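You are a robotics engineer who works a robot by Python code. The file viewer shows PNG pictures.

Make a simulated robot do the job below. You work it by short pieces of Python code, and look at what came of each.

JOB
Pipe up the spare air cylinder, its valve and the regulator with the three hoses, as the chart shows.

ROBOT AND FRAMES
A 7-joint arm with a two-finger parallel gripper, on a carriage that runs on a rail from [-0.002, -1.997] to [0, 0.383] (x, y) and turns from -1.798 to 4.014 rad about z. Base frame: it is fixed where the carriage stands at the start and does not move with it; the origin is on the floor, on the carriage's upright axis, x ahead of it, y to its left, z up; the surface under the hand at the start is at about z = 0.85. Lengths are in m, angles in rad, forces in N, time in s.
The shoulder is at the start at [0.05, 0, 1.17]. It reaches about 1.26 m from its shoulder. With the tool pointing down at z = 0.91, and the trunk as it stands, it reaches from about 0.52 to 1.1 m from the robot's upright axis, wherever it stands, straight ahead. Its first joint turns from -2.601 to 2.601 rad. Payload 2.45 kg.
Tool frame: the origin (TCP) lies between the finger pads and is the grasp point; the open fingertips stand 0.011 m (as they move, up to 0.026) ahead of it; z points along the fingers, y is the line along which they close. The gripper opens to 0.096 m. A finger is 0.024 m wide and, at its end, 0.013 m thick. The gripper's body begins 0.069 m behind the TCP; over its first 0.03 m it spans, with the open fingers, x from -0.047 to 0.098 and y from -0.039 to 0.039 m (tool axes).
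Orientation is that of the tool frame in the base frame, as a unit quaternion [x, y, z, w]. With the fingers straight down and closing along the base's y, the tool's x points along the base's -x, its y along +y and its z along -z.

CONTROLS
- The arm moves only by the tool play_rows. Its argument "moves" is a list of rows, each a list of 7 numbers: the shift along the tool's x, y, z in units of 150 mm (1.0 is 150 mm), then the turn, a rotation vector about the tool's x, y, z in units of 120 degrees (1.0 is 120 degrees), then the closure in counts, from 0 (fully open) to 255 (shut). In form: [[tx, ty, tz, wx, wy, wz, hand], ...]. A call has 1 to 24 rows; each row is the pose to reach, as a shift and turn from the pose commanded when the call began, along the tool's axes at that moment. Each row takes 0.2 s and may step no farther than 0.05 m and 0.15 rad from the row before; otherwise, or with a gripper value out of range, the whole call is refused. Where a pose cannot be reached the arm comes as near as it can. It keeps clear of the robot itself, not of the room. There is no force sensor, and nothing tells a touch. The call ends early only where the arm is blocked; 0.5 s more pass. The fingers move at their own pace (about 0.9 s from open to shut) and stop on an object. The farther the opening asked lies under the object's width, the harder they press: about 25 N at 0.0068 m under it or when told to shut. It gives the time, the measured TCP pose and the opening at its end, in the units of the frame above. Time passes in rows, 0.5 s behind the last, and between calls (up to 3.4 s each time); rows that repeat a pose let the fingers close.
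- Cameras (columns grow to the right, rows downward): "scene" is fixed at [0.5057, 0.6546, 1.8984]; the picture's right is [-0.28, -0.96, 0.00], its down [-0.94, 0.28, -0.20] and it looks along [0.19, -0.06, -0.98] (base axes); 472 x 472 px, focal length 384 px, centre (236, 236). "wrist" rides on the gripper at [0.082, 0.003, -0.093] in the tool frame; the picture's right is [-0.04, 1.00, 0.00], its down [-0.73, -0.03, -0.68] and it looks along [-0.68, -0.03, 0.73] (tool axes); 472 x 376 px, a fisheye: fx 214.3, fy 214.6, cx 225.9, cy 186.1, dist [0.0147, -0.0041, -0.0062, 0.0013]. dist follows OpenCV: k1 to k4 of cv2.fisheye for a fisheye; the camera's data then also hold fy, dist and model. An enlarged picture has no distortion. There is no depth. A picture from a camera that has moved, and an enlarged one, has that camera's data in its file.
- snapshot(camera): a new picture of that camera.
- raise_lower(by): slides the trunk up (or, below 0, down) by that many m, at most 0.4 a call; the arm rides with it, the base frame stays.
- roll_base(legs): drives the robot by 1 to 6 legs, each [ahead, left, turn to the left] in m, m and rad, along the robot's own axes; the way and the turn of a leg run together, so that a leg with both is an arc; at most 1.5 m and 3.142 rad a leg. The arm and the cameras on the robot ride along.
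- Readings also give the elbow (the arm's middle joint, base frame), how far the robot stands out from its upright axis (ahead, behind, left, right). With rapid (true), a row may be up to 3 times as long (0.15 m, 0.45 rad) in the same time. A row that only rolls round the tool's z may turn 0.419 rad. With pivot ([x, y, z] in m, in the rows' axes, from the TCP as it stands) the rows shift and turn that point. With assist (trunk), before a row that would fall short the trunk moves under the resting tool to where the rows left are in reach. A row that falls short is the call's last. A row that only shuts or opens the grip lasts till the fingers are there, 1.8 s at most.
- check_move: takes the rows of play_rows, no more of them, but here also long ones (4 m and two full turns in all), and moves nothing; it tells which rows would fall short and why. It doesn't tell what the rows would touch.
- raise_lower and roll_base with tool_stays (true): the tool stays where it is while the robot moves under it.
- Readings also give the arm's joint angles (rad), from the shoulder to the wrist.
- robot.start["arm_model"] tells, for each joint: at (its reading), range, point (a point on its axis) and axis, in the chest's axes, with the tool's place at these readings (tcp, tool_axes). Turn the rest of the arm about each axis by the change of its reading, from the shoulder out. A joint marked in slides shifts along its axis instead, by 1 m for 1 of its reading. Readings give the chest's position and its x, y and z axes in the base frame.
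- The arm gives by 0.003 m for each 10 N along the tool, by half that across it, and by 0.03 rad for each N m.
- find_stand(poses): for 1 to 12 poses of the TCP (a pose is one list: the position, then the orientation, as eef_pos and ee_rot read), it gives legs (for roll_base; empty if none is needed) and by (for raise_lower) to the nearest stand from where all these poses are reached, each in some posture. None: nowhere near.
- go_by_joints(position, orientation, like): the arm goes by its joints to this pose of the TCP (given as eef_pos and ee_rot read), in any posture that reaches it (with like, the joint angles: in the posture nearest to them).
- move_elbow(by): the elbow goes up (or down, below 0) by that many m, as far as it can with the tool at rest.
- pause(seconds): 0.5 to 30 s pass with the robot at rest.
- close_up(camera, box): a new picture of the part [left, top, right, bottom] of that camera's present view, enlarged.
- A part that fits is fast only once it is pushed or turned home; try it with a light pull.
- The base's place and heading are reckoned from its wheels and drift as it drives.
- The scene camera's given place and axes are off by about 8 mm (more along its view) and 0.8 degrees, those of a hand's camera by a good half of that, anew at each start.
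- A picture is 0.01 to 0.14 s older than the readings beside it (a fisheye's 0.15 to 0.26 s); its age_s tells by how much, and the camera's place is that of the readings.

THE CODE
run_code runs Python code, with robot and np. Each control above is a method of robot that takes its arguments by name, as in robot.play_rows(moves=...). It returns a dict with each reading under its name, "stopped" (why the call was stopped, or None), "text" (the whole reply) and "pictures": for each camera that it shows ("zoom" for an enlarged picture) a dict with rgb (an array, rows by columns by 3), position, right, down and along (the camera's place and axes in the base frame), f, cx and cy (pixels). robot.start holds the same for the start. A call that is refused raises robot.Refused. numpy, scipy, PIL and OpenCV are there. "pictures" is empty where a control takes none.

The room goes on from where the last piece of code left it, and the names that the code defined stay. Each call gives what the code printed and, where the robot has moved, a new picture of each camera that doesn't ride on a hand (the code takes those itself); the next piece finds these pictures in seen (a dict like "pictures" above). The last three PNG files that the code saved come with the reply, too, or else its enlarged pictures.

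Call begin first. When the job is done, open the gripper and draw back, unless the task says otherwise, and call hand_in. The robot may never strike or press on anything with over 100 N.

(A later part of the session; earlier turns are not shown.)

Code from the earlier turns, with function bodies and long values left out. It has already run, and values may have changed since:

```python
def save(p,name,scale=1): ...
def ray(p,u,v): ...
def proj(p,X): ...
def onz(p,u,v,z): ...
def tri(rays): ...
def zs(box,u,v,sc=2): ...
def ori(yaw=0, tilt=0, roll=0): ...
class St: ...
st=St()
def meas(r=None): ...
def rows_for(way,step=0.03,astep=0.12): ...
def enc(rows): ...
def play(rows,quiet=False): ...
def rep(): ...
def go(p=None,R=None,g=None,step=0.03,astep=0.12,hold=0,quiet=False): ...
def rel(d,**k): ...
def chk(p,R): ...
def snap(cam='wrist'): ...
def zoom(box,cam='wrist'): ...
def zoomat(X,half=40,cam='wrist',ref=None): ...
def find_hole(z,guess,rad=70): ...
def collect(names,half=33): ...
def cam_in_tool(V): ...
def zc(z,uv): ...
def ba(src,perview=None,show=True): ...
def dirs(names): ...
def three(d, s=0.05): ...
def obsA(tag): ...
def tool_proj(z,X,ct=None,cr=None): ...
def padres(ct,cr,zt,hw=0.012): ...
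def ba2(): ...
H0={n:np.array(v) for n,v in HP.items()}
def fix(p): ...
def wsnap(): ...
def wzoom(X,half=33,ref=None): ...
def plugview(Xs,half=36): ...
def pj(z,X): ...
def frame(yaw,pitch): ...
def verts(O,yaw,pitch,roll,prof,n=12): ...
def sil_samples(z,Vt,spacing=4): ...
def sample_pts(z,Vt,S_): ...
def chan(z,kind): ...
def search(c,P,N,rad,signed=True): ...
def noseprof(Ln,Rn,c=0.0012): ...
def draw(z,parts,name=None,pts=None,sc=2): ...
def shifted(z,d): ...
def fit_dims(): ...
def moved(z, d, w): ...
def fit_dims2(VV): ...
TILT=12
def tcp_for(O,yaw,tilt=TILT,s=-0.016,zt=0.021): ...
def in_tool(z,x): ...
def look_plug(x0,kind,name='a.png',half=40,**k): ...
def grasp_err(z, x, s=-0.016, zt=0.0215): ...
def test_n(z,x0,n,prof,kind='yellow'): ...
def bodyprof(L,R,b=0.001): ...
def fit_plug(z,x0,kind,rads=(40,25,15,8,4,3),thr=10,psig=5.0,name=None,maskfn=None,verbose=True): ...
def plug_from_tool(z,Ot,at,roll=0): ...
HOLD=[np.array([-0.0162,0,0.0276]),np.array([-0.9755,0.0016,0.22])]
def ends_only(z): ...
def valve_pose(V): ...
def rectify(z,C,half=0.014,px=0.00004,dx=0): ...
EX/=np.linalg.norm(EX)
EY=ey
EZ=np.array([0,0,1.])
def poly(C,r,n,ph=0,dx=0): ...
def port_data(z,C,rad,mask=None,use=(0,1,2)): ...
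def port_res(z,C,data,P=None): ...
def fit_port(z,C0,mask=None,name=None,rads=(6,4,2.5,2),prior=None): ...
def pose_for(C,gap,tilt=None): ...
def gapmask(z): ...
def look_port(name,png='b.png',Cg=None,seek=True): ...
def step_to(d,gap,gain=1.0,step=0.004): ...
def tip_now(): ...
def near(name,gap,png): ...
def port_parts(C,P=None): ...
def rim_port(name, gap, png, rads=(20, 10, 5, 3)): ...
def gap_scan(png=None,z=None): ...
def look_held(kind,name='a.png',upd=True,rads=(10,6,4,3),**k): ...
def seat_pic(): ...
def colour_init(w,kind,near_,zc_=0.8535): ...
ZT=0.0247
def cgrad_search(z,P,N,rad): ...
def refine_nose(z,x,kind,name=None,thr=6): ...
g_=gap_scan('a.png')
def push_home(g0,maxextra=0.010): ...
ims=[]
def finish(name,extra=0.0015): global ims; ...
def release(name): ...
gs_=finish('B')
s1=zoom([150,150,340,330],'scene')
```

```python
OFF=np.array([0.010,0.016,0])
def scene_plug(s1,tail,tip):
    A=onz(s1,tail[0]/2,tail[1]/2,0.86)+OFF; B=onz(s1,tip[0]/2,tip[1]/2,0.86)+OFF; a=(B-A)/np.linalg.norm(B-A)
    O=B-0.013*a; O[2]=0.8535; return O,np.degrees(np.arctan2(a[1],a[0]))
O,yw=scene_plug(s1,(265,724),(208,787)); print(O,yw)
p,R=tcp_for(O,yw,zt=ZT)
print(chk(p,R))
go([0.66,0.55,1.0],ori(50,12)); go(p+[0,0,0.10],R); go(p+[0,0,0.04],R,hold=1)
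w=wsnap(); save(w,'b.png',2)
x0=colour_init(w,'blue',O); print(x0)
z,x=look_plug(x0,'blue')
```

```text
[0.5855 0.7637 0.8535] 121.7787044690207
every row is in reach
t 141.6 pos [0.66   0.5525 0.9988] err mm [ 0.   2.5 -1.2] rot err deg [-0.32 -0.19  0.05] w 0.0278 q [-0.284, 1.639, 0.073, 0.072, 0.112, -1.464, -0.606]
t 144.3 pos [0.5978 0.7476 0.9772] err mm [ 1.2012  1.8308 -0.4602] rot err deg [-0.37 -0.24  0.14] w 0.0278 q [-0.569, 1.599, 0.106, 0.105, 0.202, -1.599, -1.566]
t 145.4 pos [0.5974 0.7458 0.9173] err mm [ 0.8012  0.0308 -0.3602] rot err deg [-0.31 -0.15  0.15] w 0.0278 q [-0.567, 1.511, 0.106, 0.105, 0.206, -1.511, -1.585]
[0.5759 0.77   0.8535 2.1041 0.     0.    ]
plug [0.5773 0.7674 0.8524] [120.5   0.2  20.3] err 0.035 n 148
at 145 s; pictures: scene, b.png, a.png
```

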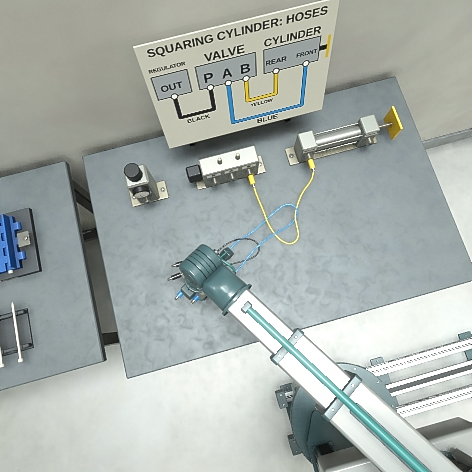

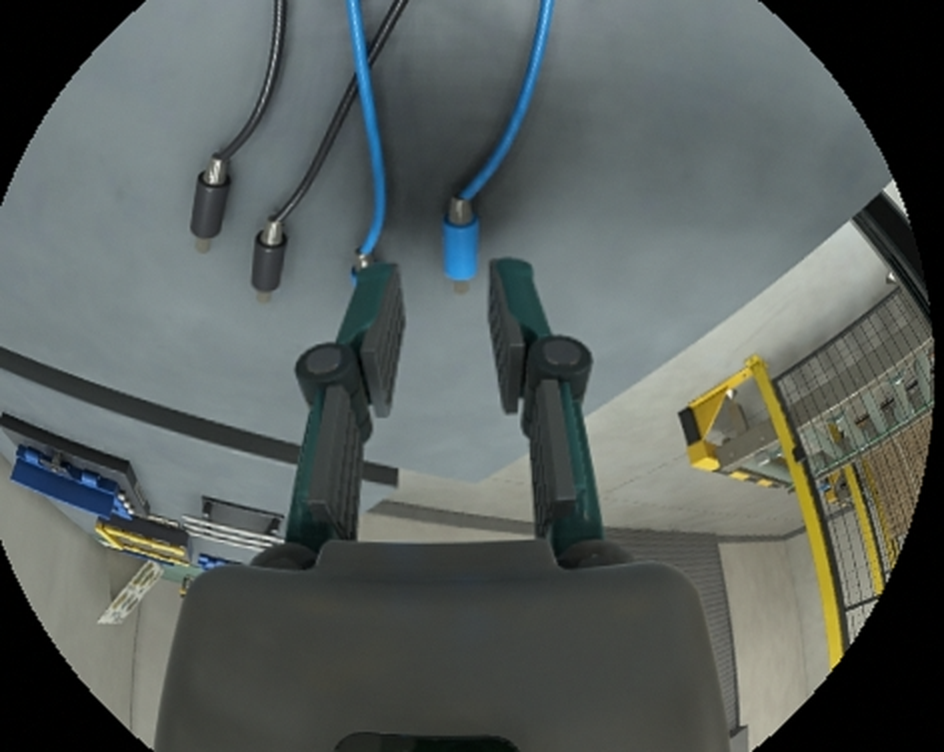

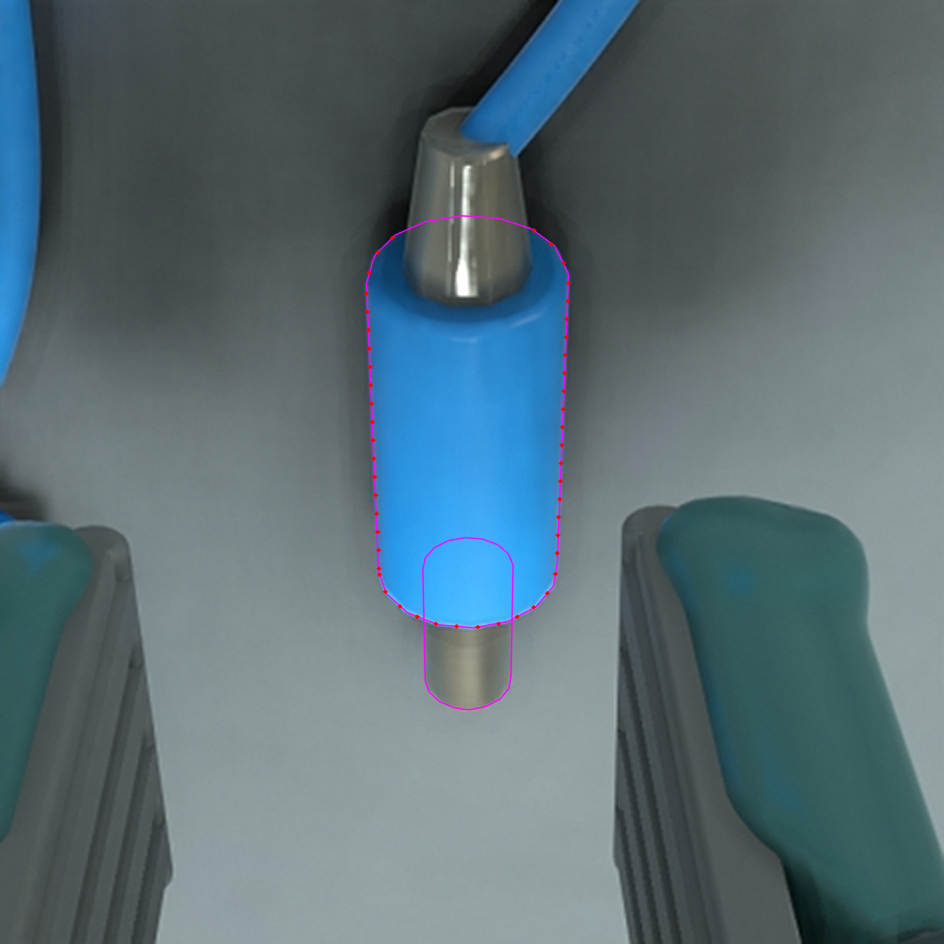

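```python
def descend(z,x,kind,s=-0.017,tilt=TILT,zt=ZT,**k):
    for above,stp in ((0.012,0.012),(0.004,0.004),(0.0005,0.002),(0.0003,0.002)):
        e=grasp_err(z,x,s,zt)
        if above<0.001 and -e[2]<0.0008 and np.linalg.norm(e[:2])<0.002: break
        e[2]=min(e[2]+above,0)
        go(st.p+e,ori(np.degrees(x[3]),tilt) if above>0.002 else None,step=stp,hold=1)
        z,x=look_plug(x,kind,'a.png',**k); print('to go',(grasp_err(z,x,s,zt)*1000).round(1))
    return z,x
z,x=descend(z,x,'blue')
```

```text
t 146.4 pos [0.5869 0.7489 0.8867] err mm [-1.3393  0.2838 -2.3041] rot err deg [-0.24 -0.22 -0.06] w 0.0278 q [-0.579, 1.464, 0.105, 0.101, 0.206, -1.461, -1.557]
plug [0.5766 0.7684 0.851 ] [120.3  -0.8  -0.1] err 0.029 n 173
to go [  0.5   0.5 -11.7]
t 147.3 pos [0.5888 0.7495 0.8815] err mm [0.0547 0.3941 0.2376] rot err deg [-0.24 -0.22  0.07] w 0.0278 q [-0.579, 1.457, 0.105, 0.103, 0.206, -1.452, -1.56]
plug [0.5779 0.7684 0.8524] [120.6  -0.7  -0.5] err 0.028 n 178
to go [ 0.5 -0.5 -4.6]
t 148.1 pos [0.5882 0.7506 0.8772] err mm [-1.0328  1.978   0.0785] rot err deg [-0.24 -0.22  0.07] w 0.0278 q [-0.579, 1.45, 0.105, 0.103, 0.206, -1.447, -1.56]
plug [0.5777 0.7693 0.8522] [120.6  -0.6  -0.4] err 0.033 n 181
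to go [ 0.2 -0.2 -0.6]
at 148 s; pictures: scene, a.png
```

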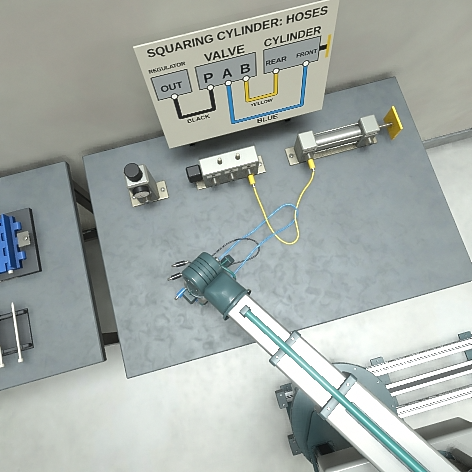

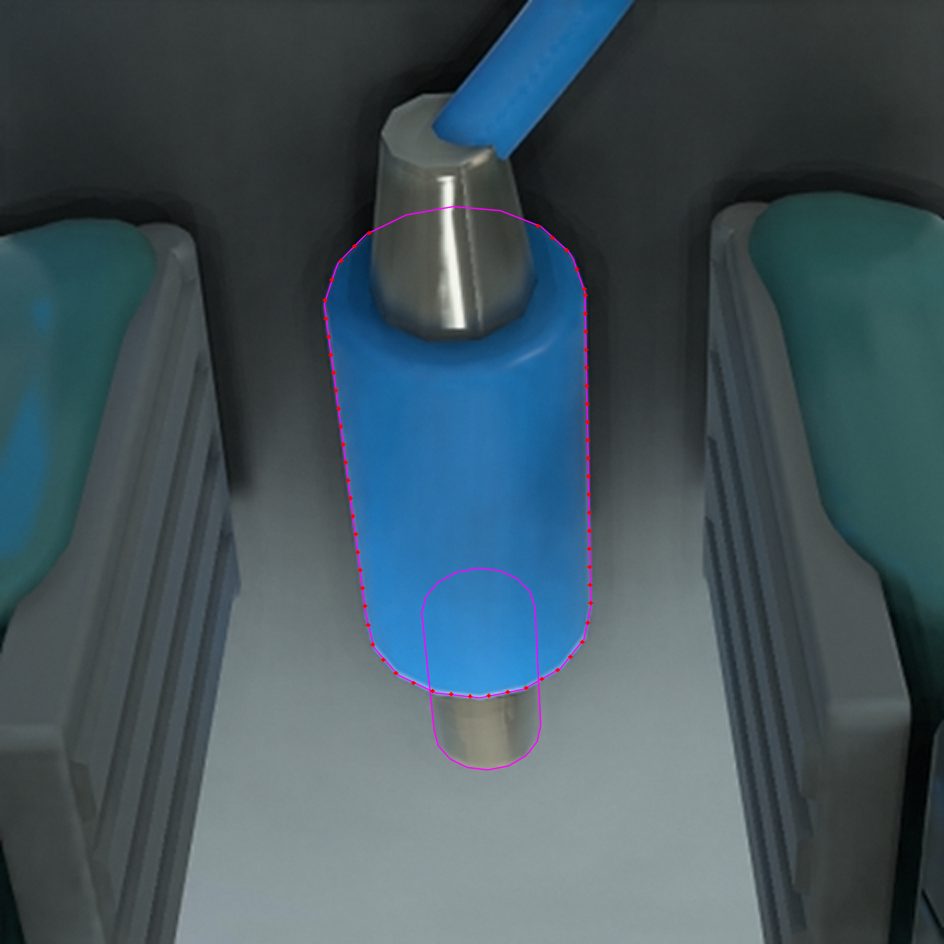

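```python
def grab(z,x,kind,lift=0.05):
    HOLD[:]=in_tool(z,x); print(HOLD)
    go(g=255,hold=1)
    rel([0,0,lift],step=0.01,hold=1)
    return held(kind)
def held(kind,name='a.png'):
    z,x=look_held(kind,None,rads=(20,12,8,4,3),upd=False); x=refine_nose(z,x,kind,name); HOLD[:]=in_tool(z,x); return z,x
z,x=grab(z,x,'blue')
go([0.595,0.71,0.98],ori(100,12),step=0.015,astep=0.08)
go([0.62,0.58,0.99],ori(50,12),step=0.015,astep=0.08,hold=1)
save(wsnap(),'b.png',2)
```

```text
[array([-0.0162,  0.    ,  0.0288]), array([-0.9771,  0.004 ,  0.2127])]
t 149.3 pos [0.5887 0.7501 0.8781] err mm [-0.5328  1.478   0.9785] rot err deg [-0.17  0.14  0.1 ] w 0.0141 q [-0.576, 1.45, 0.106, 0.105, 0.211, -1.45, -1.564]
t 150.9 pos [0.5885 0.7512 0.9273] err mm [-0.7328  2.578   0.1785] rot err deg [-0.27  0.19  0.11] w 0.0141 q [-0.578, 1.524, 0.105, 0.103, 0.211, -1.522, -1.545]
plug [0.5765 0.7715 0.9014] [120.3   2.4   0.9] err 0.167 n 80
in tool mm [-18.32  -0.35  29.29] tip [-31.14  -0.38  31.46] tilt 9.6 side -0.09
with nose: in tool mm [-16.66  -0.25  27.63] tip [-29.33  -0.29  30.55] tilt 12.99 side -0.15 err 0.176
t 152.4 pos [0.5963 0.7116 0.9813] err mm [1.3 1.6 1.3] rot err deg [ 0.07 -0.05 -0.13] w 0.0141 q [-0.525, 1.606, 0.089, 0.087, 0.197, -1.536, -1.232]
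t 155.0 pos [0.6216 0.5818 0.9908] err mm [1.6 1.8 0.8] rot err deg [ 0.24 -0.05  0.1 ] w 0.0141 q [-0.349, 1.628, 0.058, 0.056, 0.11, -1.447, -0.543]
at 155 s; pictures: scene, a.png, b.png
```

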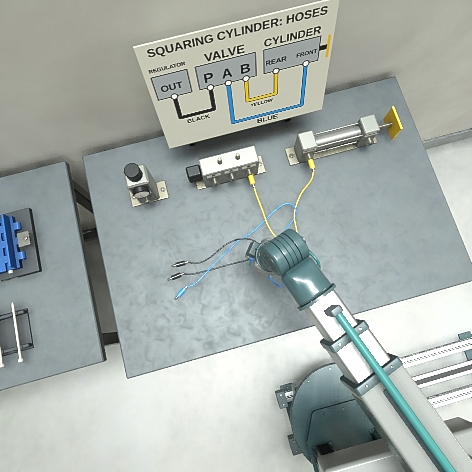

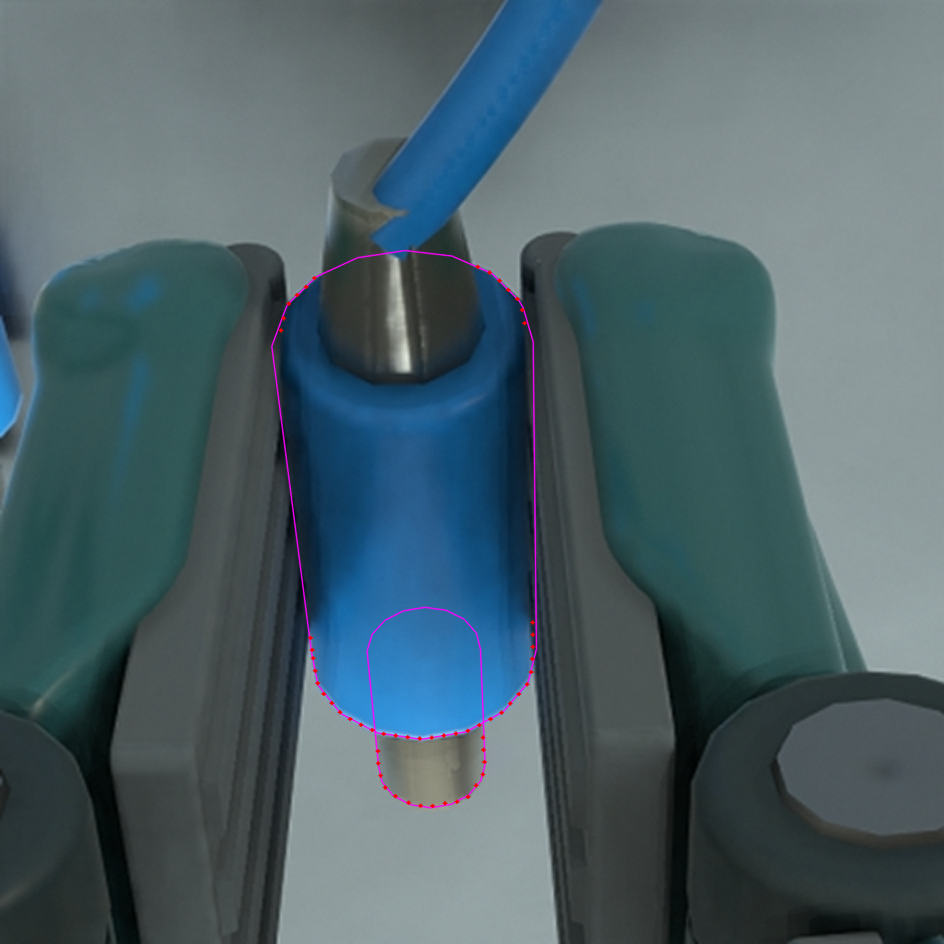

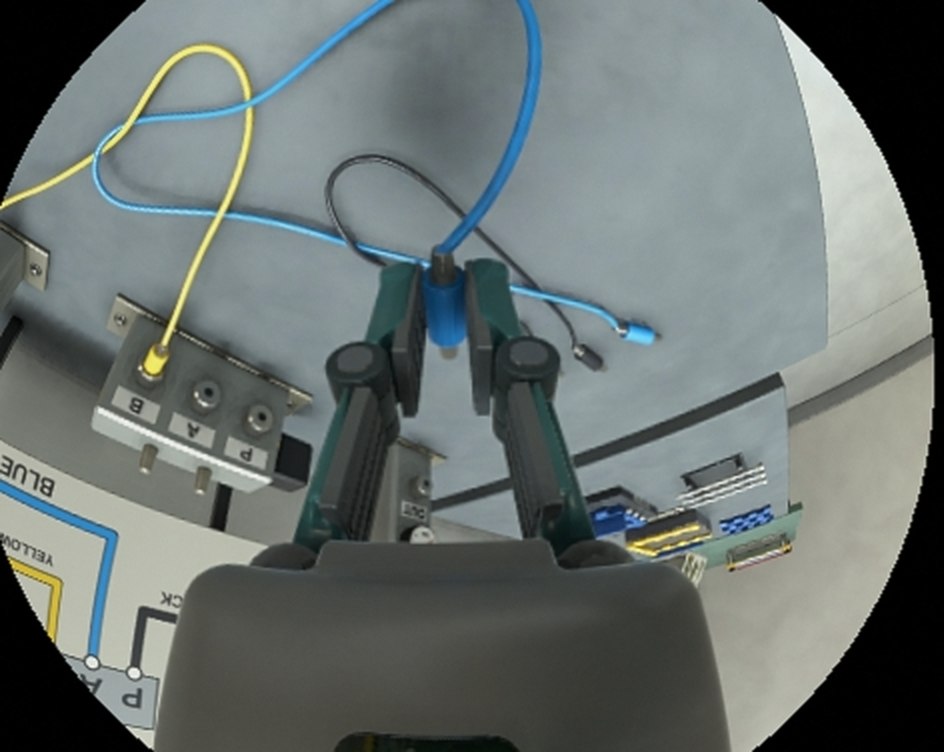

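```python
go([0.65,0.42,0.99],ori(10,12),step=0.015,astep=0.08,hold=1)
save(wsnap(),'a.png',2)
go([0.72,0.26,0.97],ori(0,12),step=0.015,astep=0.08,hold=1)
save(wsnap(),'b.png',2)
```

```text
t 157.7 pos [0.649  0.4199 0.988 ] err mm [-1.  -0.1 -2. ] rot err deg [-0.24  0.11 -0.1 ] w 0.0141 q [-0.113, 1.625, 0.051, 0.049, 0.012, -1.419, -0.073]
t 160.6 pos [0.7208 0.2604 0.9677] err mm [ 0.8  0.4 -2.3] rot err deg [ 0.35  0.18 -0.08] w 0.0141 q [0.14, 1.588, 0.087, 0.086, 0.037, -1.382, -0.155]
at 161 s; pictures: scene, a.png, b.png
```

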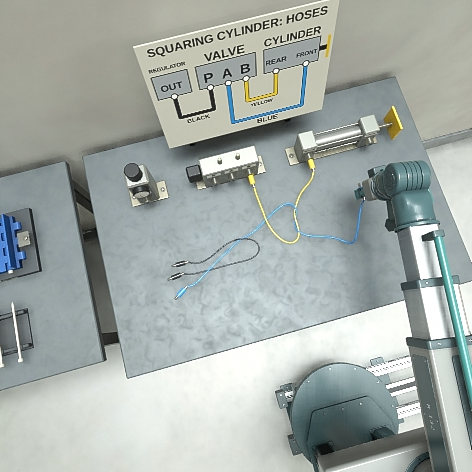

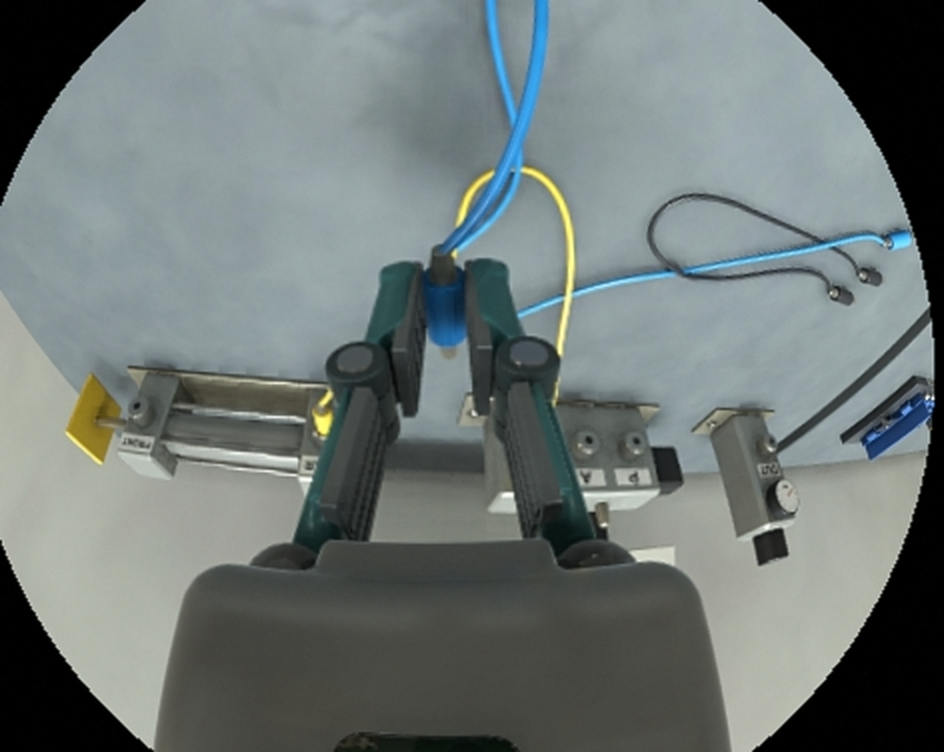

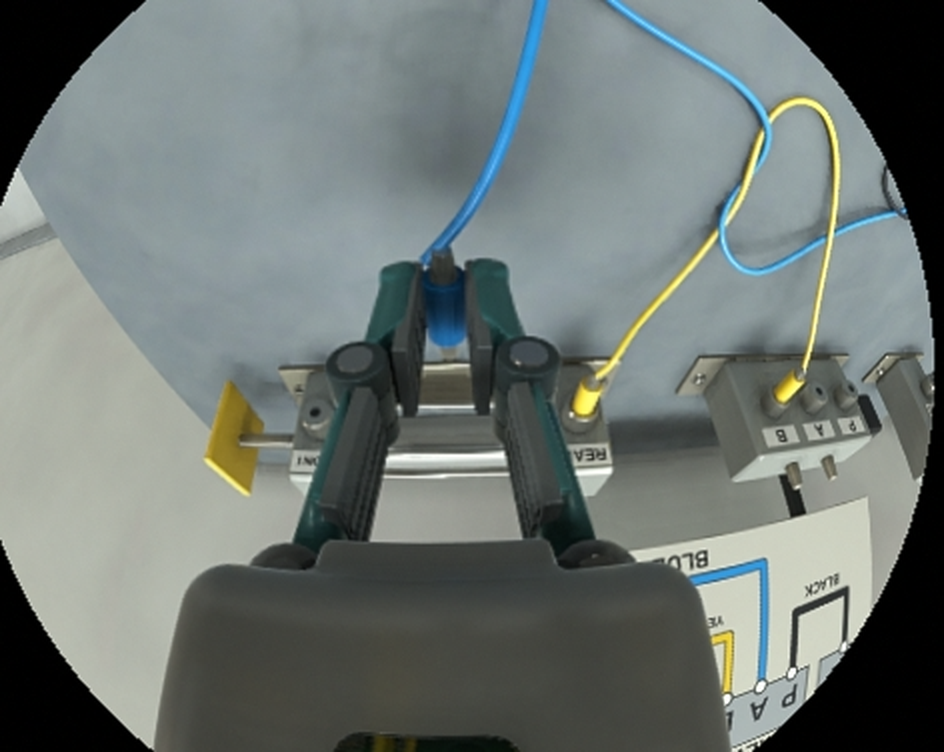

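```python
def approach(name,kind,tilt=None,viafar=True):
    tl=tilt if tilt is not None else 12.5
    if viafar:
        p,R=pose_for(H0[name],0.045,tl); go(p,R,step=0.015,astep=0.08)
    p,R=pose_for(H0[name],0.027,tl); go(p,R,step=0.008,hold=1)
    if kind: held(kind)
    z,C,d=look_port(name,None)
    step_to(d,0.016); z,C,d=near(name,0.016,None)
    step_to(d,0.010); z,C,d=near(name,0.010,'b.png')
    return z,C,d
z,C,d=approach('FRONT','blue')
```

```text
t 162.6 pos [0.7872 0.1743 0.9246] err mm [ 1.7097  2.3395 -1.3174] rot err deg [0.24 0.1  0.25] w 0.0141 q [0.246, 1.524, 0.127, 0.126, 0.059, -1.316, -0.267]
t 163.8 pos [0.8052 0.1738 0.9245] err mm [ 1.71    1.9475 -1.4174] rot err deg [0.13 0.1  0.24] w 0.0141 q [0.241, 1.525, 0.136, 0.134, 0.058, -1.316, -0.26]
plug [0.8287 0.1732 0.9   ] [0.  2.1 0.6] err 0.187 n 76
in tool mm [-18.05  -0.31  29.03] tip [-30.85  -0.29  31.34] tilt 10.24 side 0.1
with nose: in tool mm [-17.25  -0.25  28.22] tip [-29.97  -0.22  30.89] tilt 11.88 side 0.11 err 0.128
port [0.869  0.1718 0.901 ] fit 0.23 [90, 106, 79] hole - tip mm [28.24 -1.29  0.29] plug yaw,pitch [0.02 0.48]
port [0.8696 0.1722 0.9013] fit 0.262 [94, 112, 70] hole - tip mm [17.65  0.65 -0.41] plug yaw,pitch [0.13 0.52]
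port [0.8692 0.1718 0.9013] fit 0.288 [87, 97, 76] hole - tip mm [ 9.7  -0.04 -0.02] plug yaw,pitch [0.04 0.52]
at 166 s; pictures: scene, a.png, b.png
```

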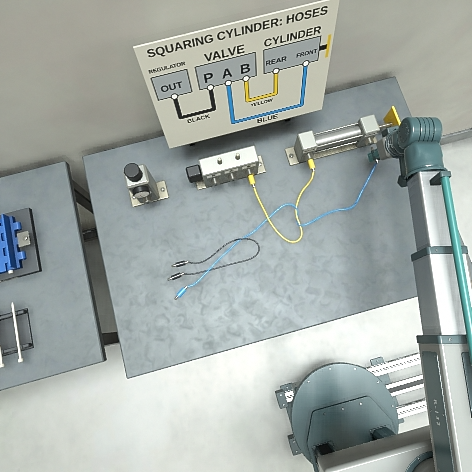

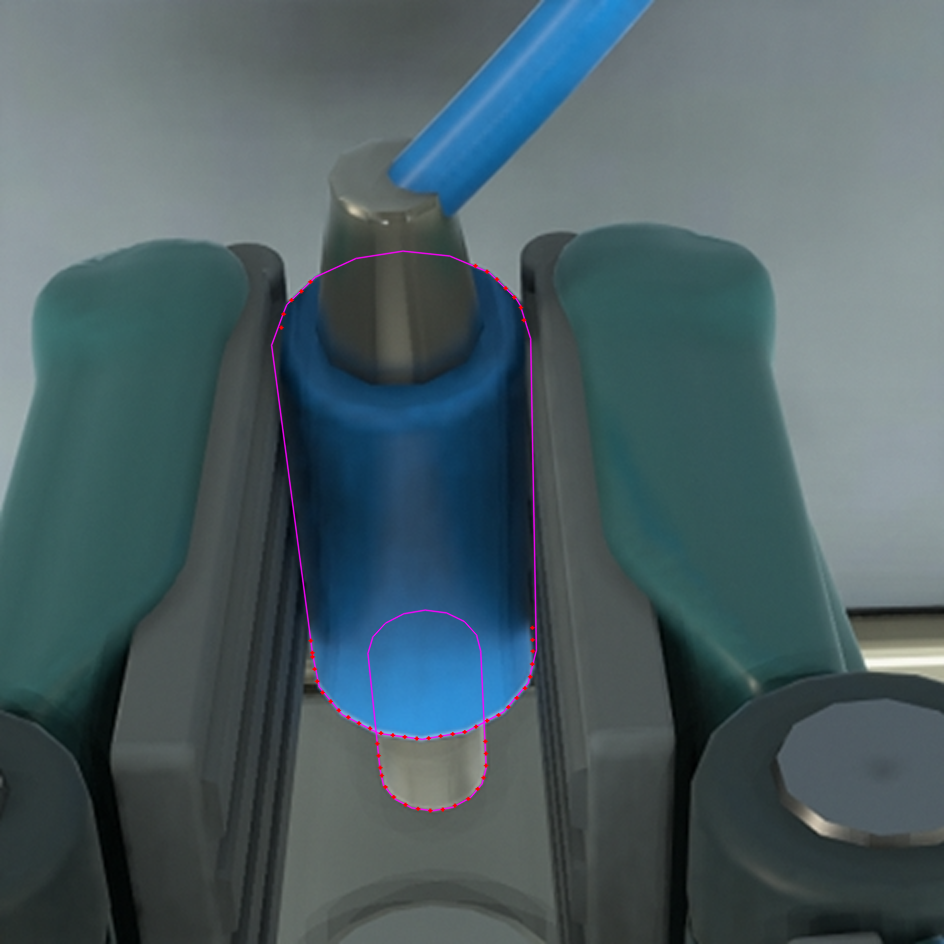

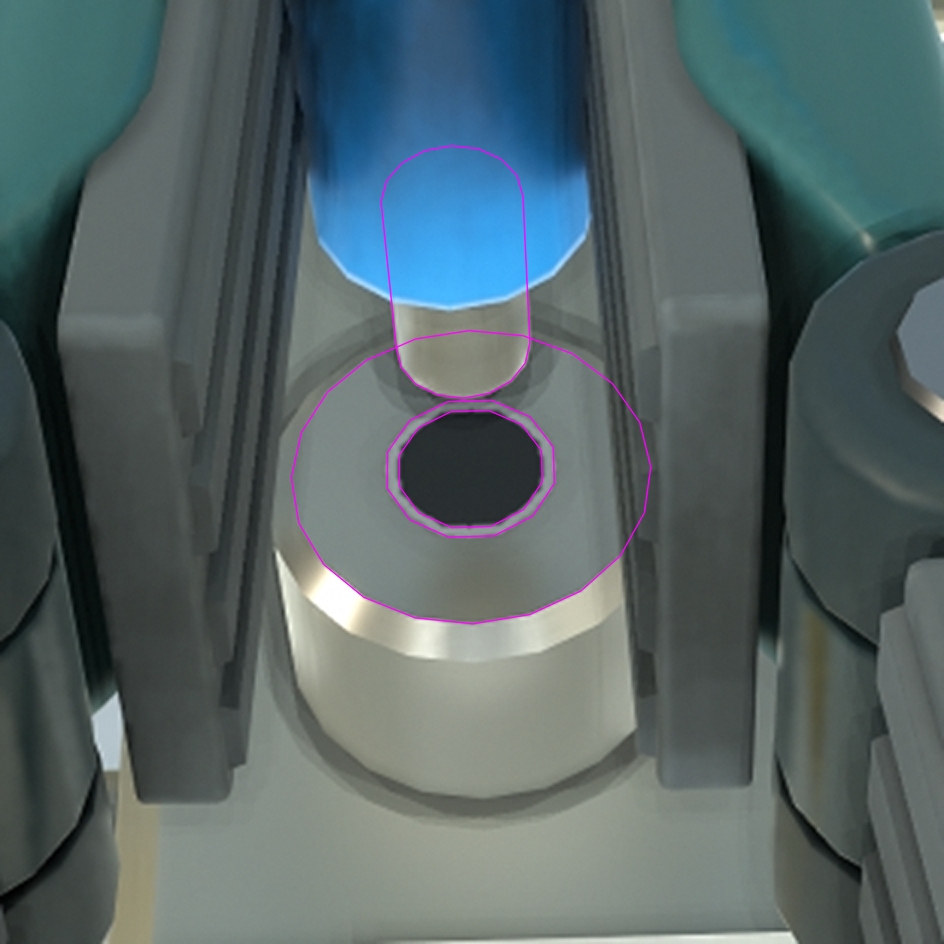

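```python
def enter(name,d):
    step_to(d,0.004); z,C,d=near(name,0.004,'a.png')
    d=d+np.array([0.0008,0,-0.0006])   # bias of the half-hidden hole
    if np.hypot(d[1],d[2])>0.0008:
        rel(EX*max(0,d[0]-0.003)+0.8*(EY*d[1]+EZ*d[2]),hold=1); z,C,d=near(name,0.003,'a.png'); d=d+np.array([0.0008,0,-0.0006])
    if np.hypot(d[1],d[2])>0.0013: print('not aligned',d); return None
    rel(EX*(d[0]+0.0035)+0.6*(EY*d[1]+EZ*d[2]),step=0.002,hold=1)
    return gap_scan('b.png')
g_=enter('FRONT',d)
```

```text
port [0.8693 0.1722 0.9025] fit 0.233 [59, 75, 76] hole - tip mm [ 4.64  0.17 -0.9 ] plug yaw,pitch [0.11 0.37]
t 167.1 pos [0.832  0.1724 0.9238] err mm [ 0.4843  1.2624 -0.7839] rot err deg [0.13 0.1  0.24] w 0.0141 q [0.232, 1.527, 0.15, 0.148, 0.056, -1.318, -0.253]
port [0.8681 0.1715 0.9001] fit 0.241 [49, 51, 73] hole - tip mm [ 0.08 -0.17  0.28] plug yaw,pitch [0.01 0.35]
t 168.0 pos [0.8358 0.1715 0.9263] err mm [-0.0955  0.4891  1.9073] rot err deg [0.23 0.1  0.37] w 0.0141 q [0.232, 1.527, 0.152, 0.15, 0.058, -1.318, -0.255]
gap body-face mm 11.7 score 10.8 9.3
at 168 s; pictures: scene, a.png, b.png
```

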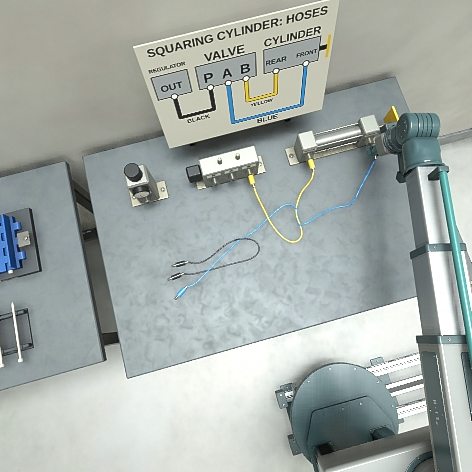

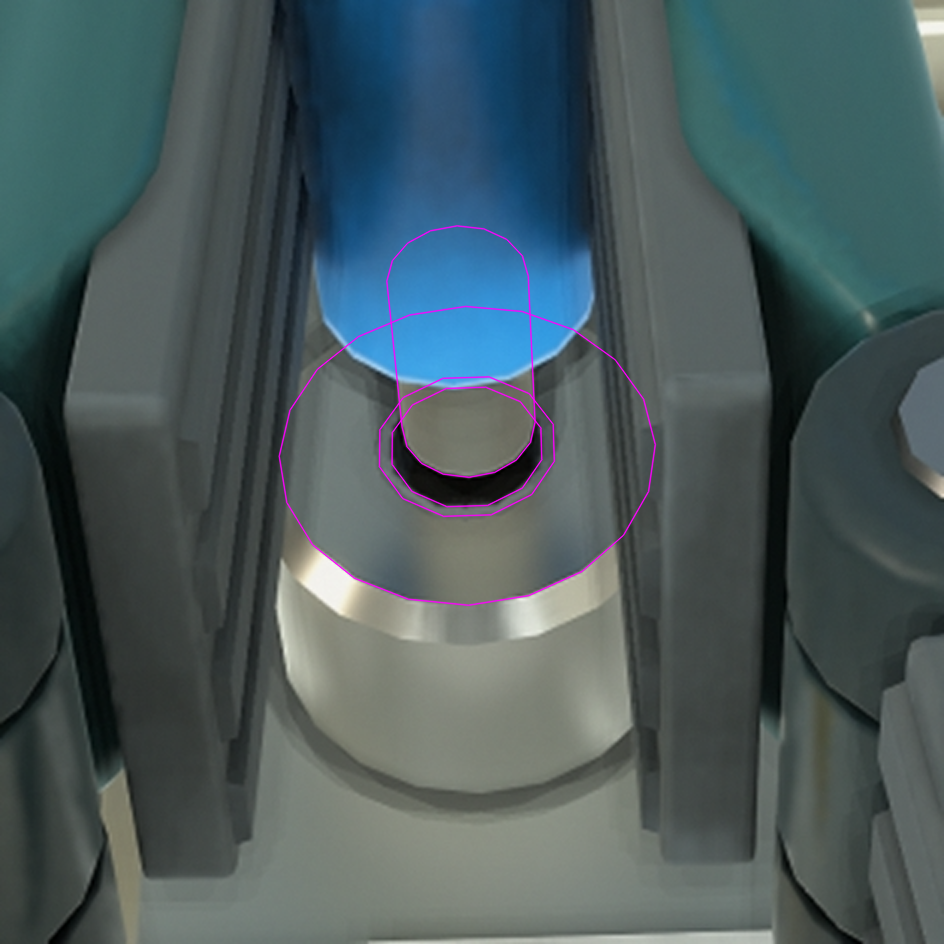

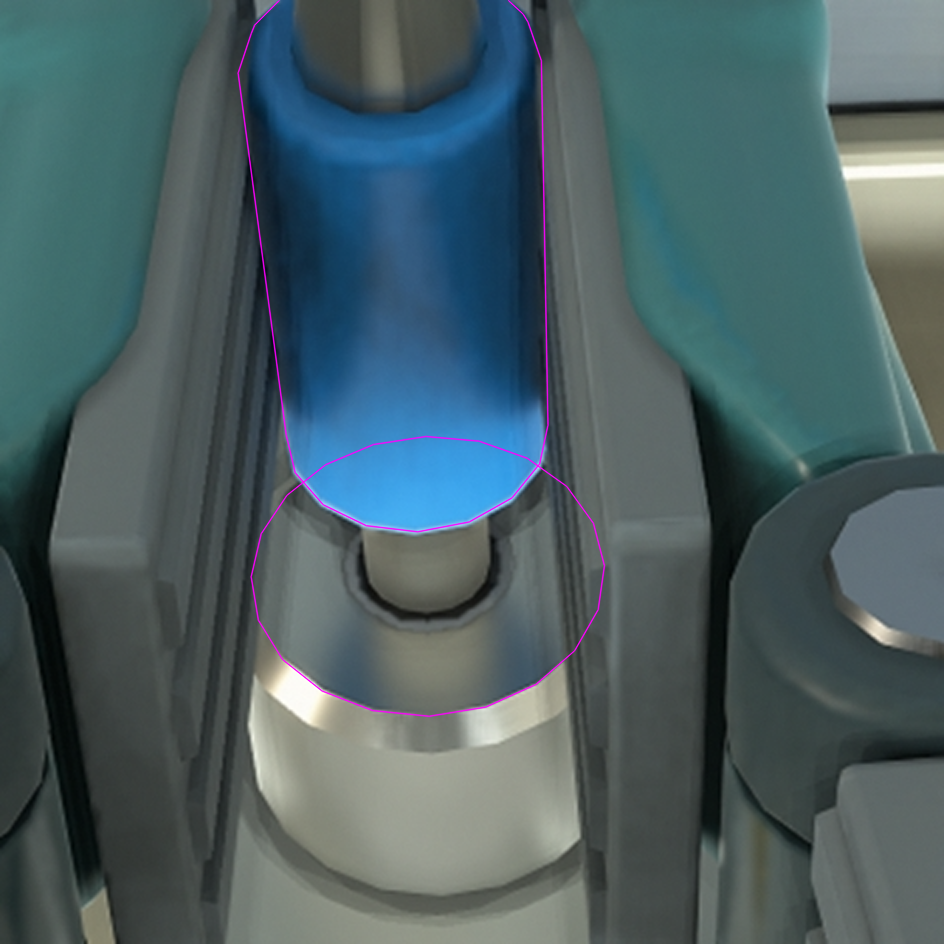

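```python
rel(EX*0.003+EZ*0.0008,step=0.002,hold=1); g_=gap_scan('a.png')
ims=[]; g_=push_home(g_)
```

```text
t 168.8 pos [0.8399 0.1725 0.9256] err mm [1.0045 1.5071 0.4073] rot err deg [0.23 0.33 0.37] w 0.0141 q [0.23, 1.527, 0.154, 0.152, 0.056, -1.321, -0.251]
gap body-face mm 8.9 score 10.6 10.2
t 169.5 pos [0.8406 0.1718 0.9253] err mm [-2.2954  0.8311  0.1073] rot err deg [0.24 0.57 0.25] w 0.0141 q [0.23, 1.527, 0.155, 0.154, 0.054, -1.328, -0.25]
gap body-face mm 6.7 score 11.9 9.6
t 170.2 pos [0.842  0.1719 0.9252] err mm [-4.8953  0.9551  0.0073] rot err deg [0.34 0.79 0.38] w 0.0141 q [0.23, 1.527, 0.157, 0.155, 0.054, -1.333, -0.251]
gap body-face mm 5.3 score 12.0 9.6
t 170.9 pos [0.8454 0.1729 0.9267] err mm [-5.4953  1.9791  1.5073] rot err deg [ 0.05  0.79 -0.11] w 0.0141 q [0.227, 1.529, 0.159, 0.157, 0.051, -1.332, -0.241]
gap body-face mm 1.3 score 12.0 11.2
t 171.6 pos [0.8456 0.173  0.9269] err mm [-7.7952  2.0941  1.7073] rot err deg [ 0.05  1.25 -0.11] w 0.0141 q [0.227, 1.529, 0.159, 0.157, 0.049, -1.339, -0.239]
gap body-face mm 0.2 score 12.0 11.7
at 172 s; pictures: scene, a.png, b.png, c.png
```

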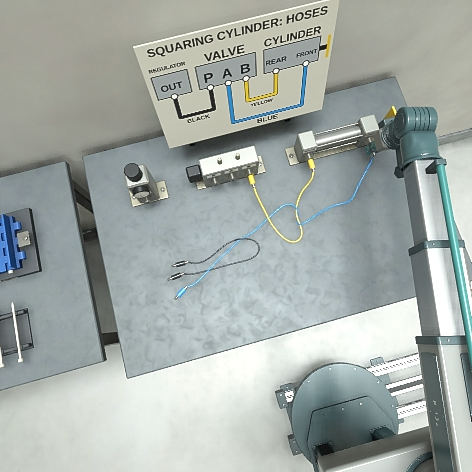

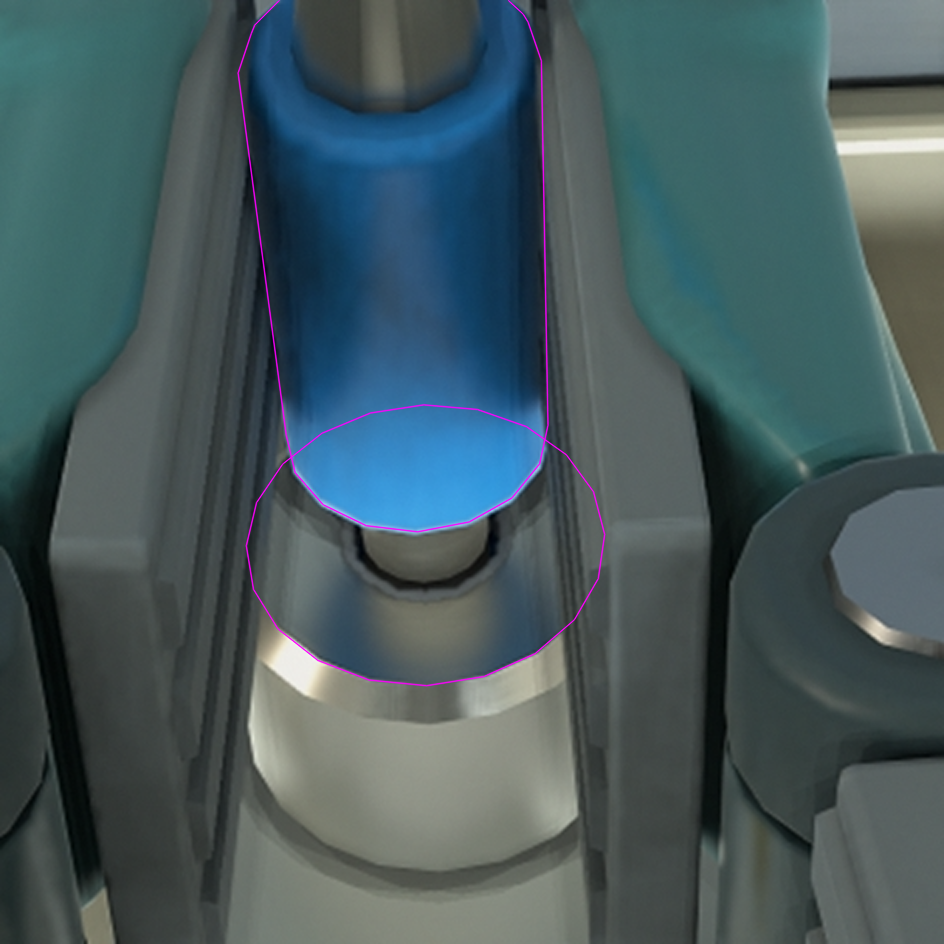

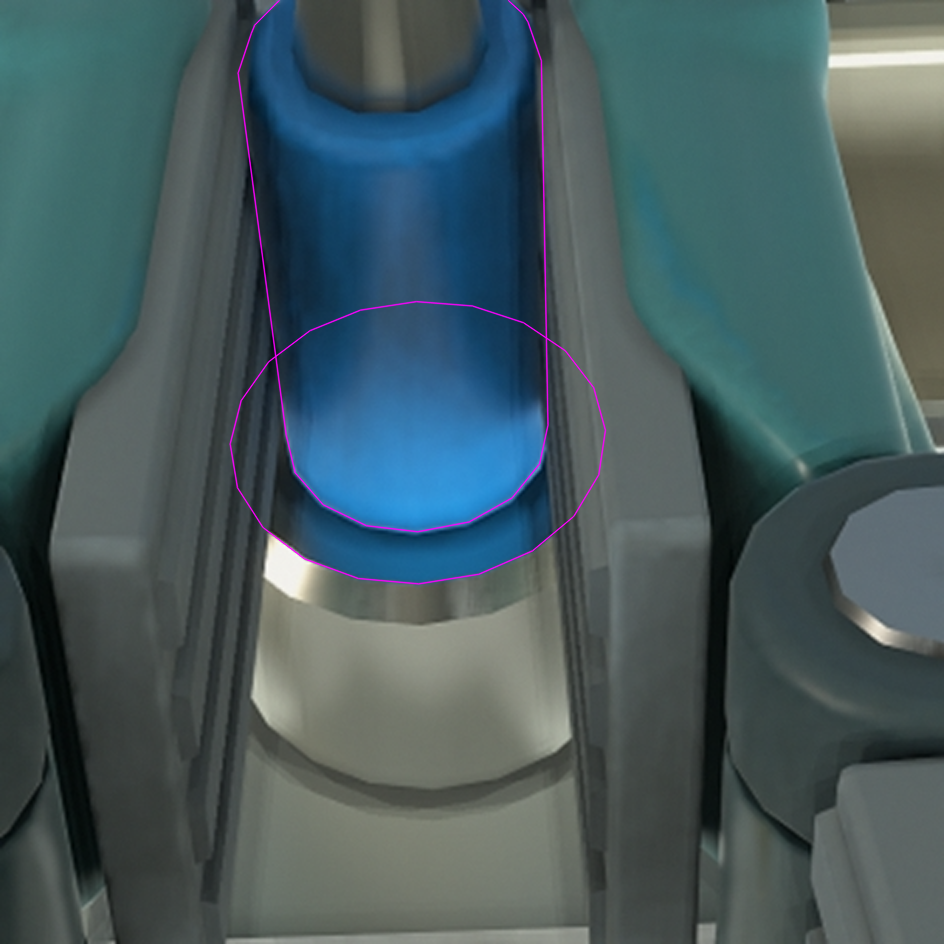

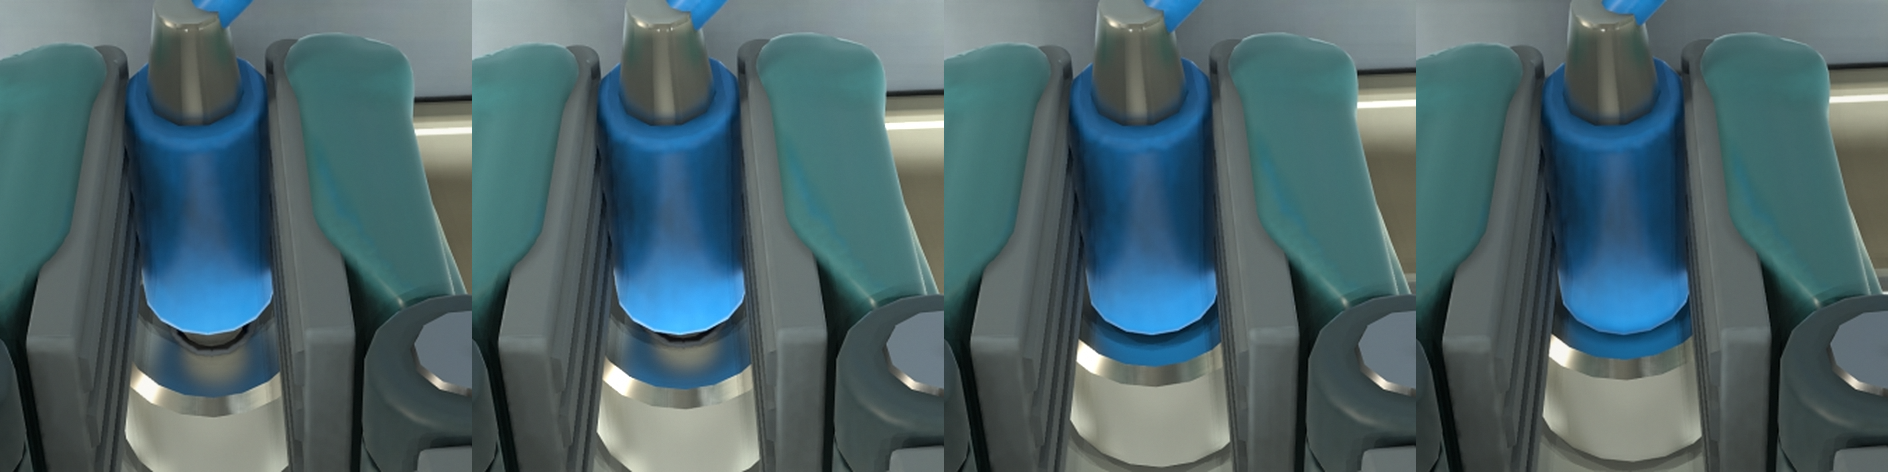

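```python
gs_=finish('FRONT',0.001)
if max(gs_)<0.0007: release('FRONT')
```

```text
t 172.1 pos [0.8459 0.173  0.927 ] err mm [-8.4952  2.1001  1.8073] rot err deg [ 0.05  1.36 -0.11] w 0.0141 q [0.225, 1.529, 0.161, 0.159, 0.047, -1.342, -0.239]
gap body-face mm 0.1 score 12.0 11.8
t 173.2 pos [0.8452 0.1732 0.9262] err mm [2.3122 2.231  1.0073] rot err deg [-0.06 -0.13 -0.12] w 0.0141 q [0.227, 1.527, 0.155, 0.154, 0.051, -1.311, -0.239]
gap body-face mm -0.2 score 12.0 11.7
light pull moved it by mm -0.3
t 173.9 pos [0.8454 0.1731 0.9265] err mm [-3.4877  2.167   1.3073] rot err deg [-0.05  0.21 -0.24] w 0.0141 q [0.227, 1.527, 0.157, 0.155, 0.051, -1.321, -0.239]
gap body-face mm 0.1 score 12.0 11.5
t 177.5 pos [0.82   0.1729 0.9748] err mm [-0.8877  1.955  -0.3927] rot err deg [ 0.06  0.21 -0.23] w 0.0274 q [0.234, 1.595, 0.145, 0.143, 0.051, -1.386, -0.243]
at 178 s; pictures: scene, c.png, a.png, b.png
```

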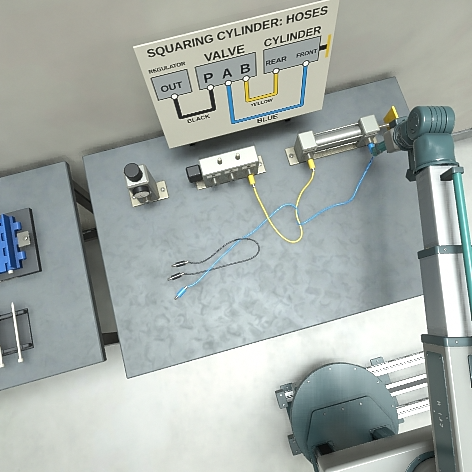

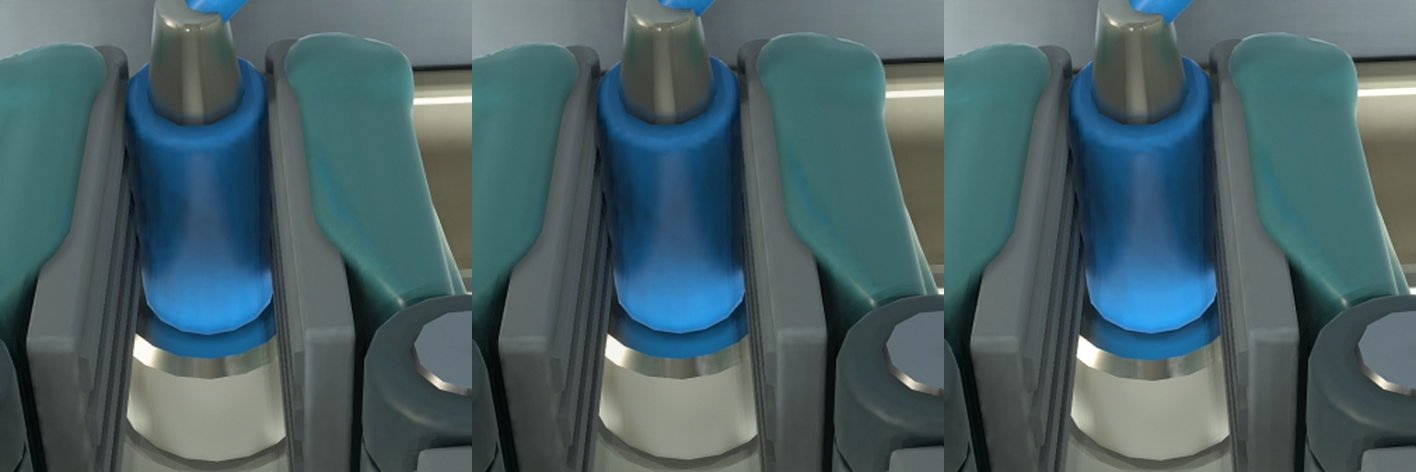

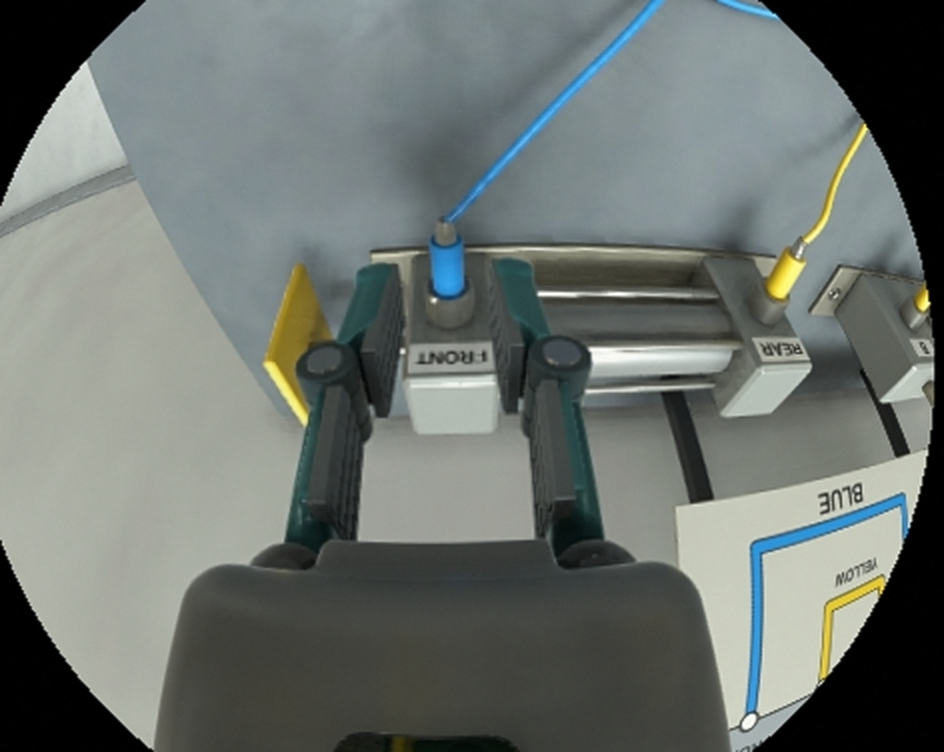

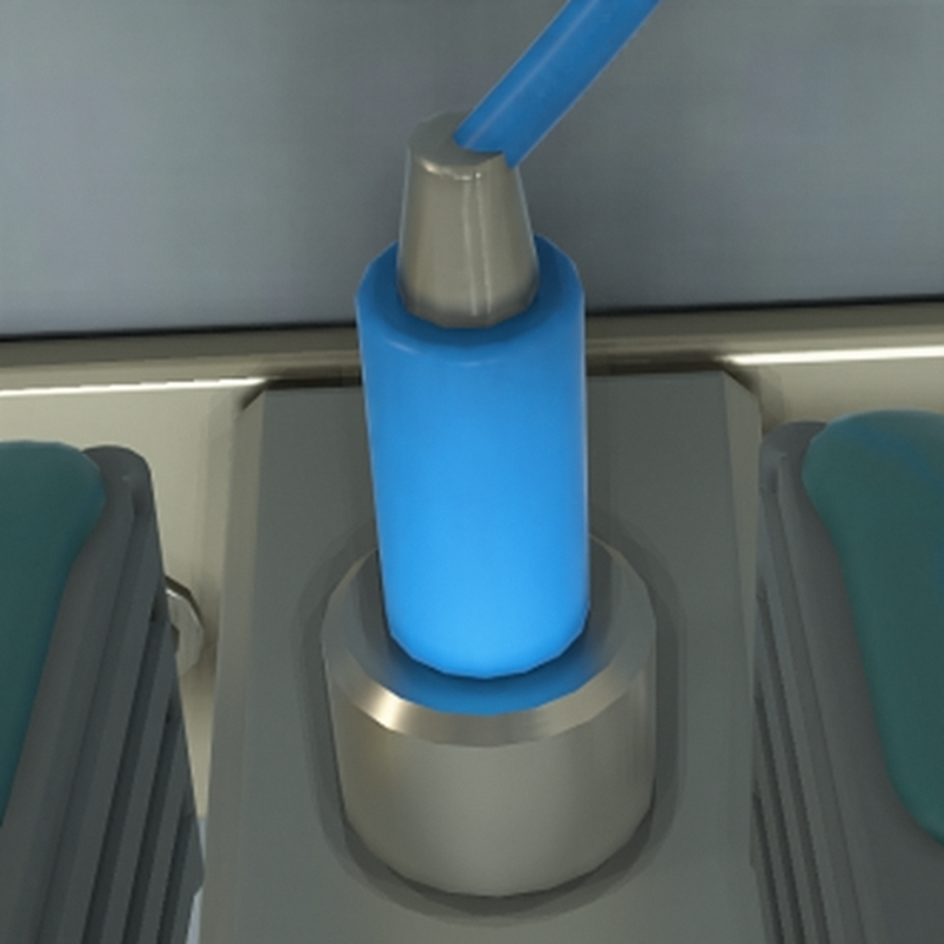

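```python
s1=zoom([150,150,340,330],'scene'); save(s1,'c.png',2)
go([0.74,0.25,1.02],ori(0,12))
O,yw=scene_plug(s1,(183,705),(127,768)); O=O+[-0.008,0.004,0]; print(O,yw)
p,R=tcp_for(O,yw,zt=ZT)
go([0.66,0.55,1.02],ori(50,12)); go(p+[0,0,0.10],R); go(p+[0,0,0.04],R,hold=1)
w=wsnap(); save(w,'b.png',2)
x0=colour_init(w,'blue',O); print(x0)
z,x=look_plug(x0,'blue')
```

```text
t 179.0 pos [0.7398 0.2496 1.0194] err mm [-0.2 -0.4 -0.6] rot err deg [-0.11  0.07 -0.01] w 0.0274 q [0.15, 1.663, 0.099, 0.098, 0.031, -1.457, -0.164]
[0.5997 0.807  0.8535] 122.633288052569
t 181.7 pos [0.6585 0.551  1.0207] err mm [-1.5  1.   0.7] rot err deg [-0.1  -0.32 -0.2 ] w 0.0274 q [-0.284, 1.676, 0.073, 0.072, 0.113, -1.497, -0.597]
t 184.5 pos [0.609  0.7903 0.9757] err mm [-2.0633  1.0681 -1.9602] rot err deg [0.06 0.14 0.02] w 0.0274 q [-0.609, 1.595, 0.124, 0.122, 0.213, -1.59, -1.541]
t 185.5 pos [0.6115 0.7916 0.9197] err mm [0.4367 2.3681 2.0398] rot err deg [-0.03  0.18  0.18] w 0.0274 q [-0.607, 1.517, 0.126, 0.124, 0.211, -1.515, -1.562]
[0.6014 0.8098 0.8535 2.0714 0.     0.    ]
plug [0.6009 0.8099 0.8485] [121.9   0.4  -3. ] err 0.029 n 150
at 185 s; pictures: scene, c.png, b.png, a.png
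```

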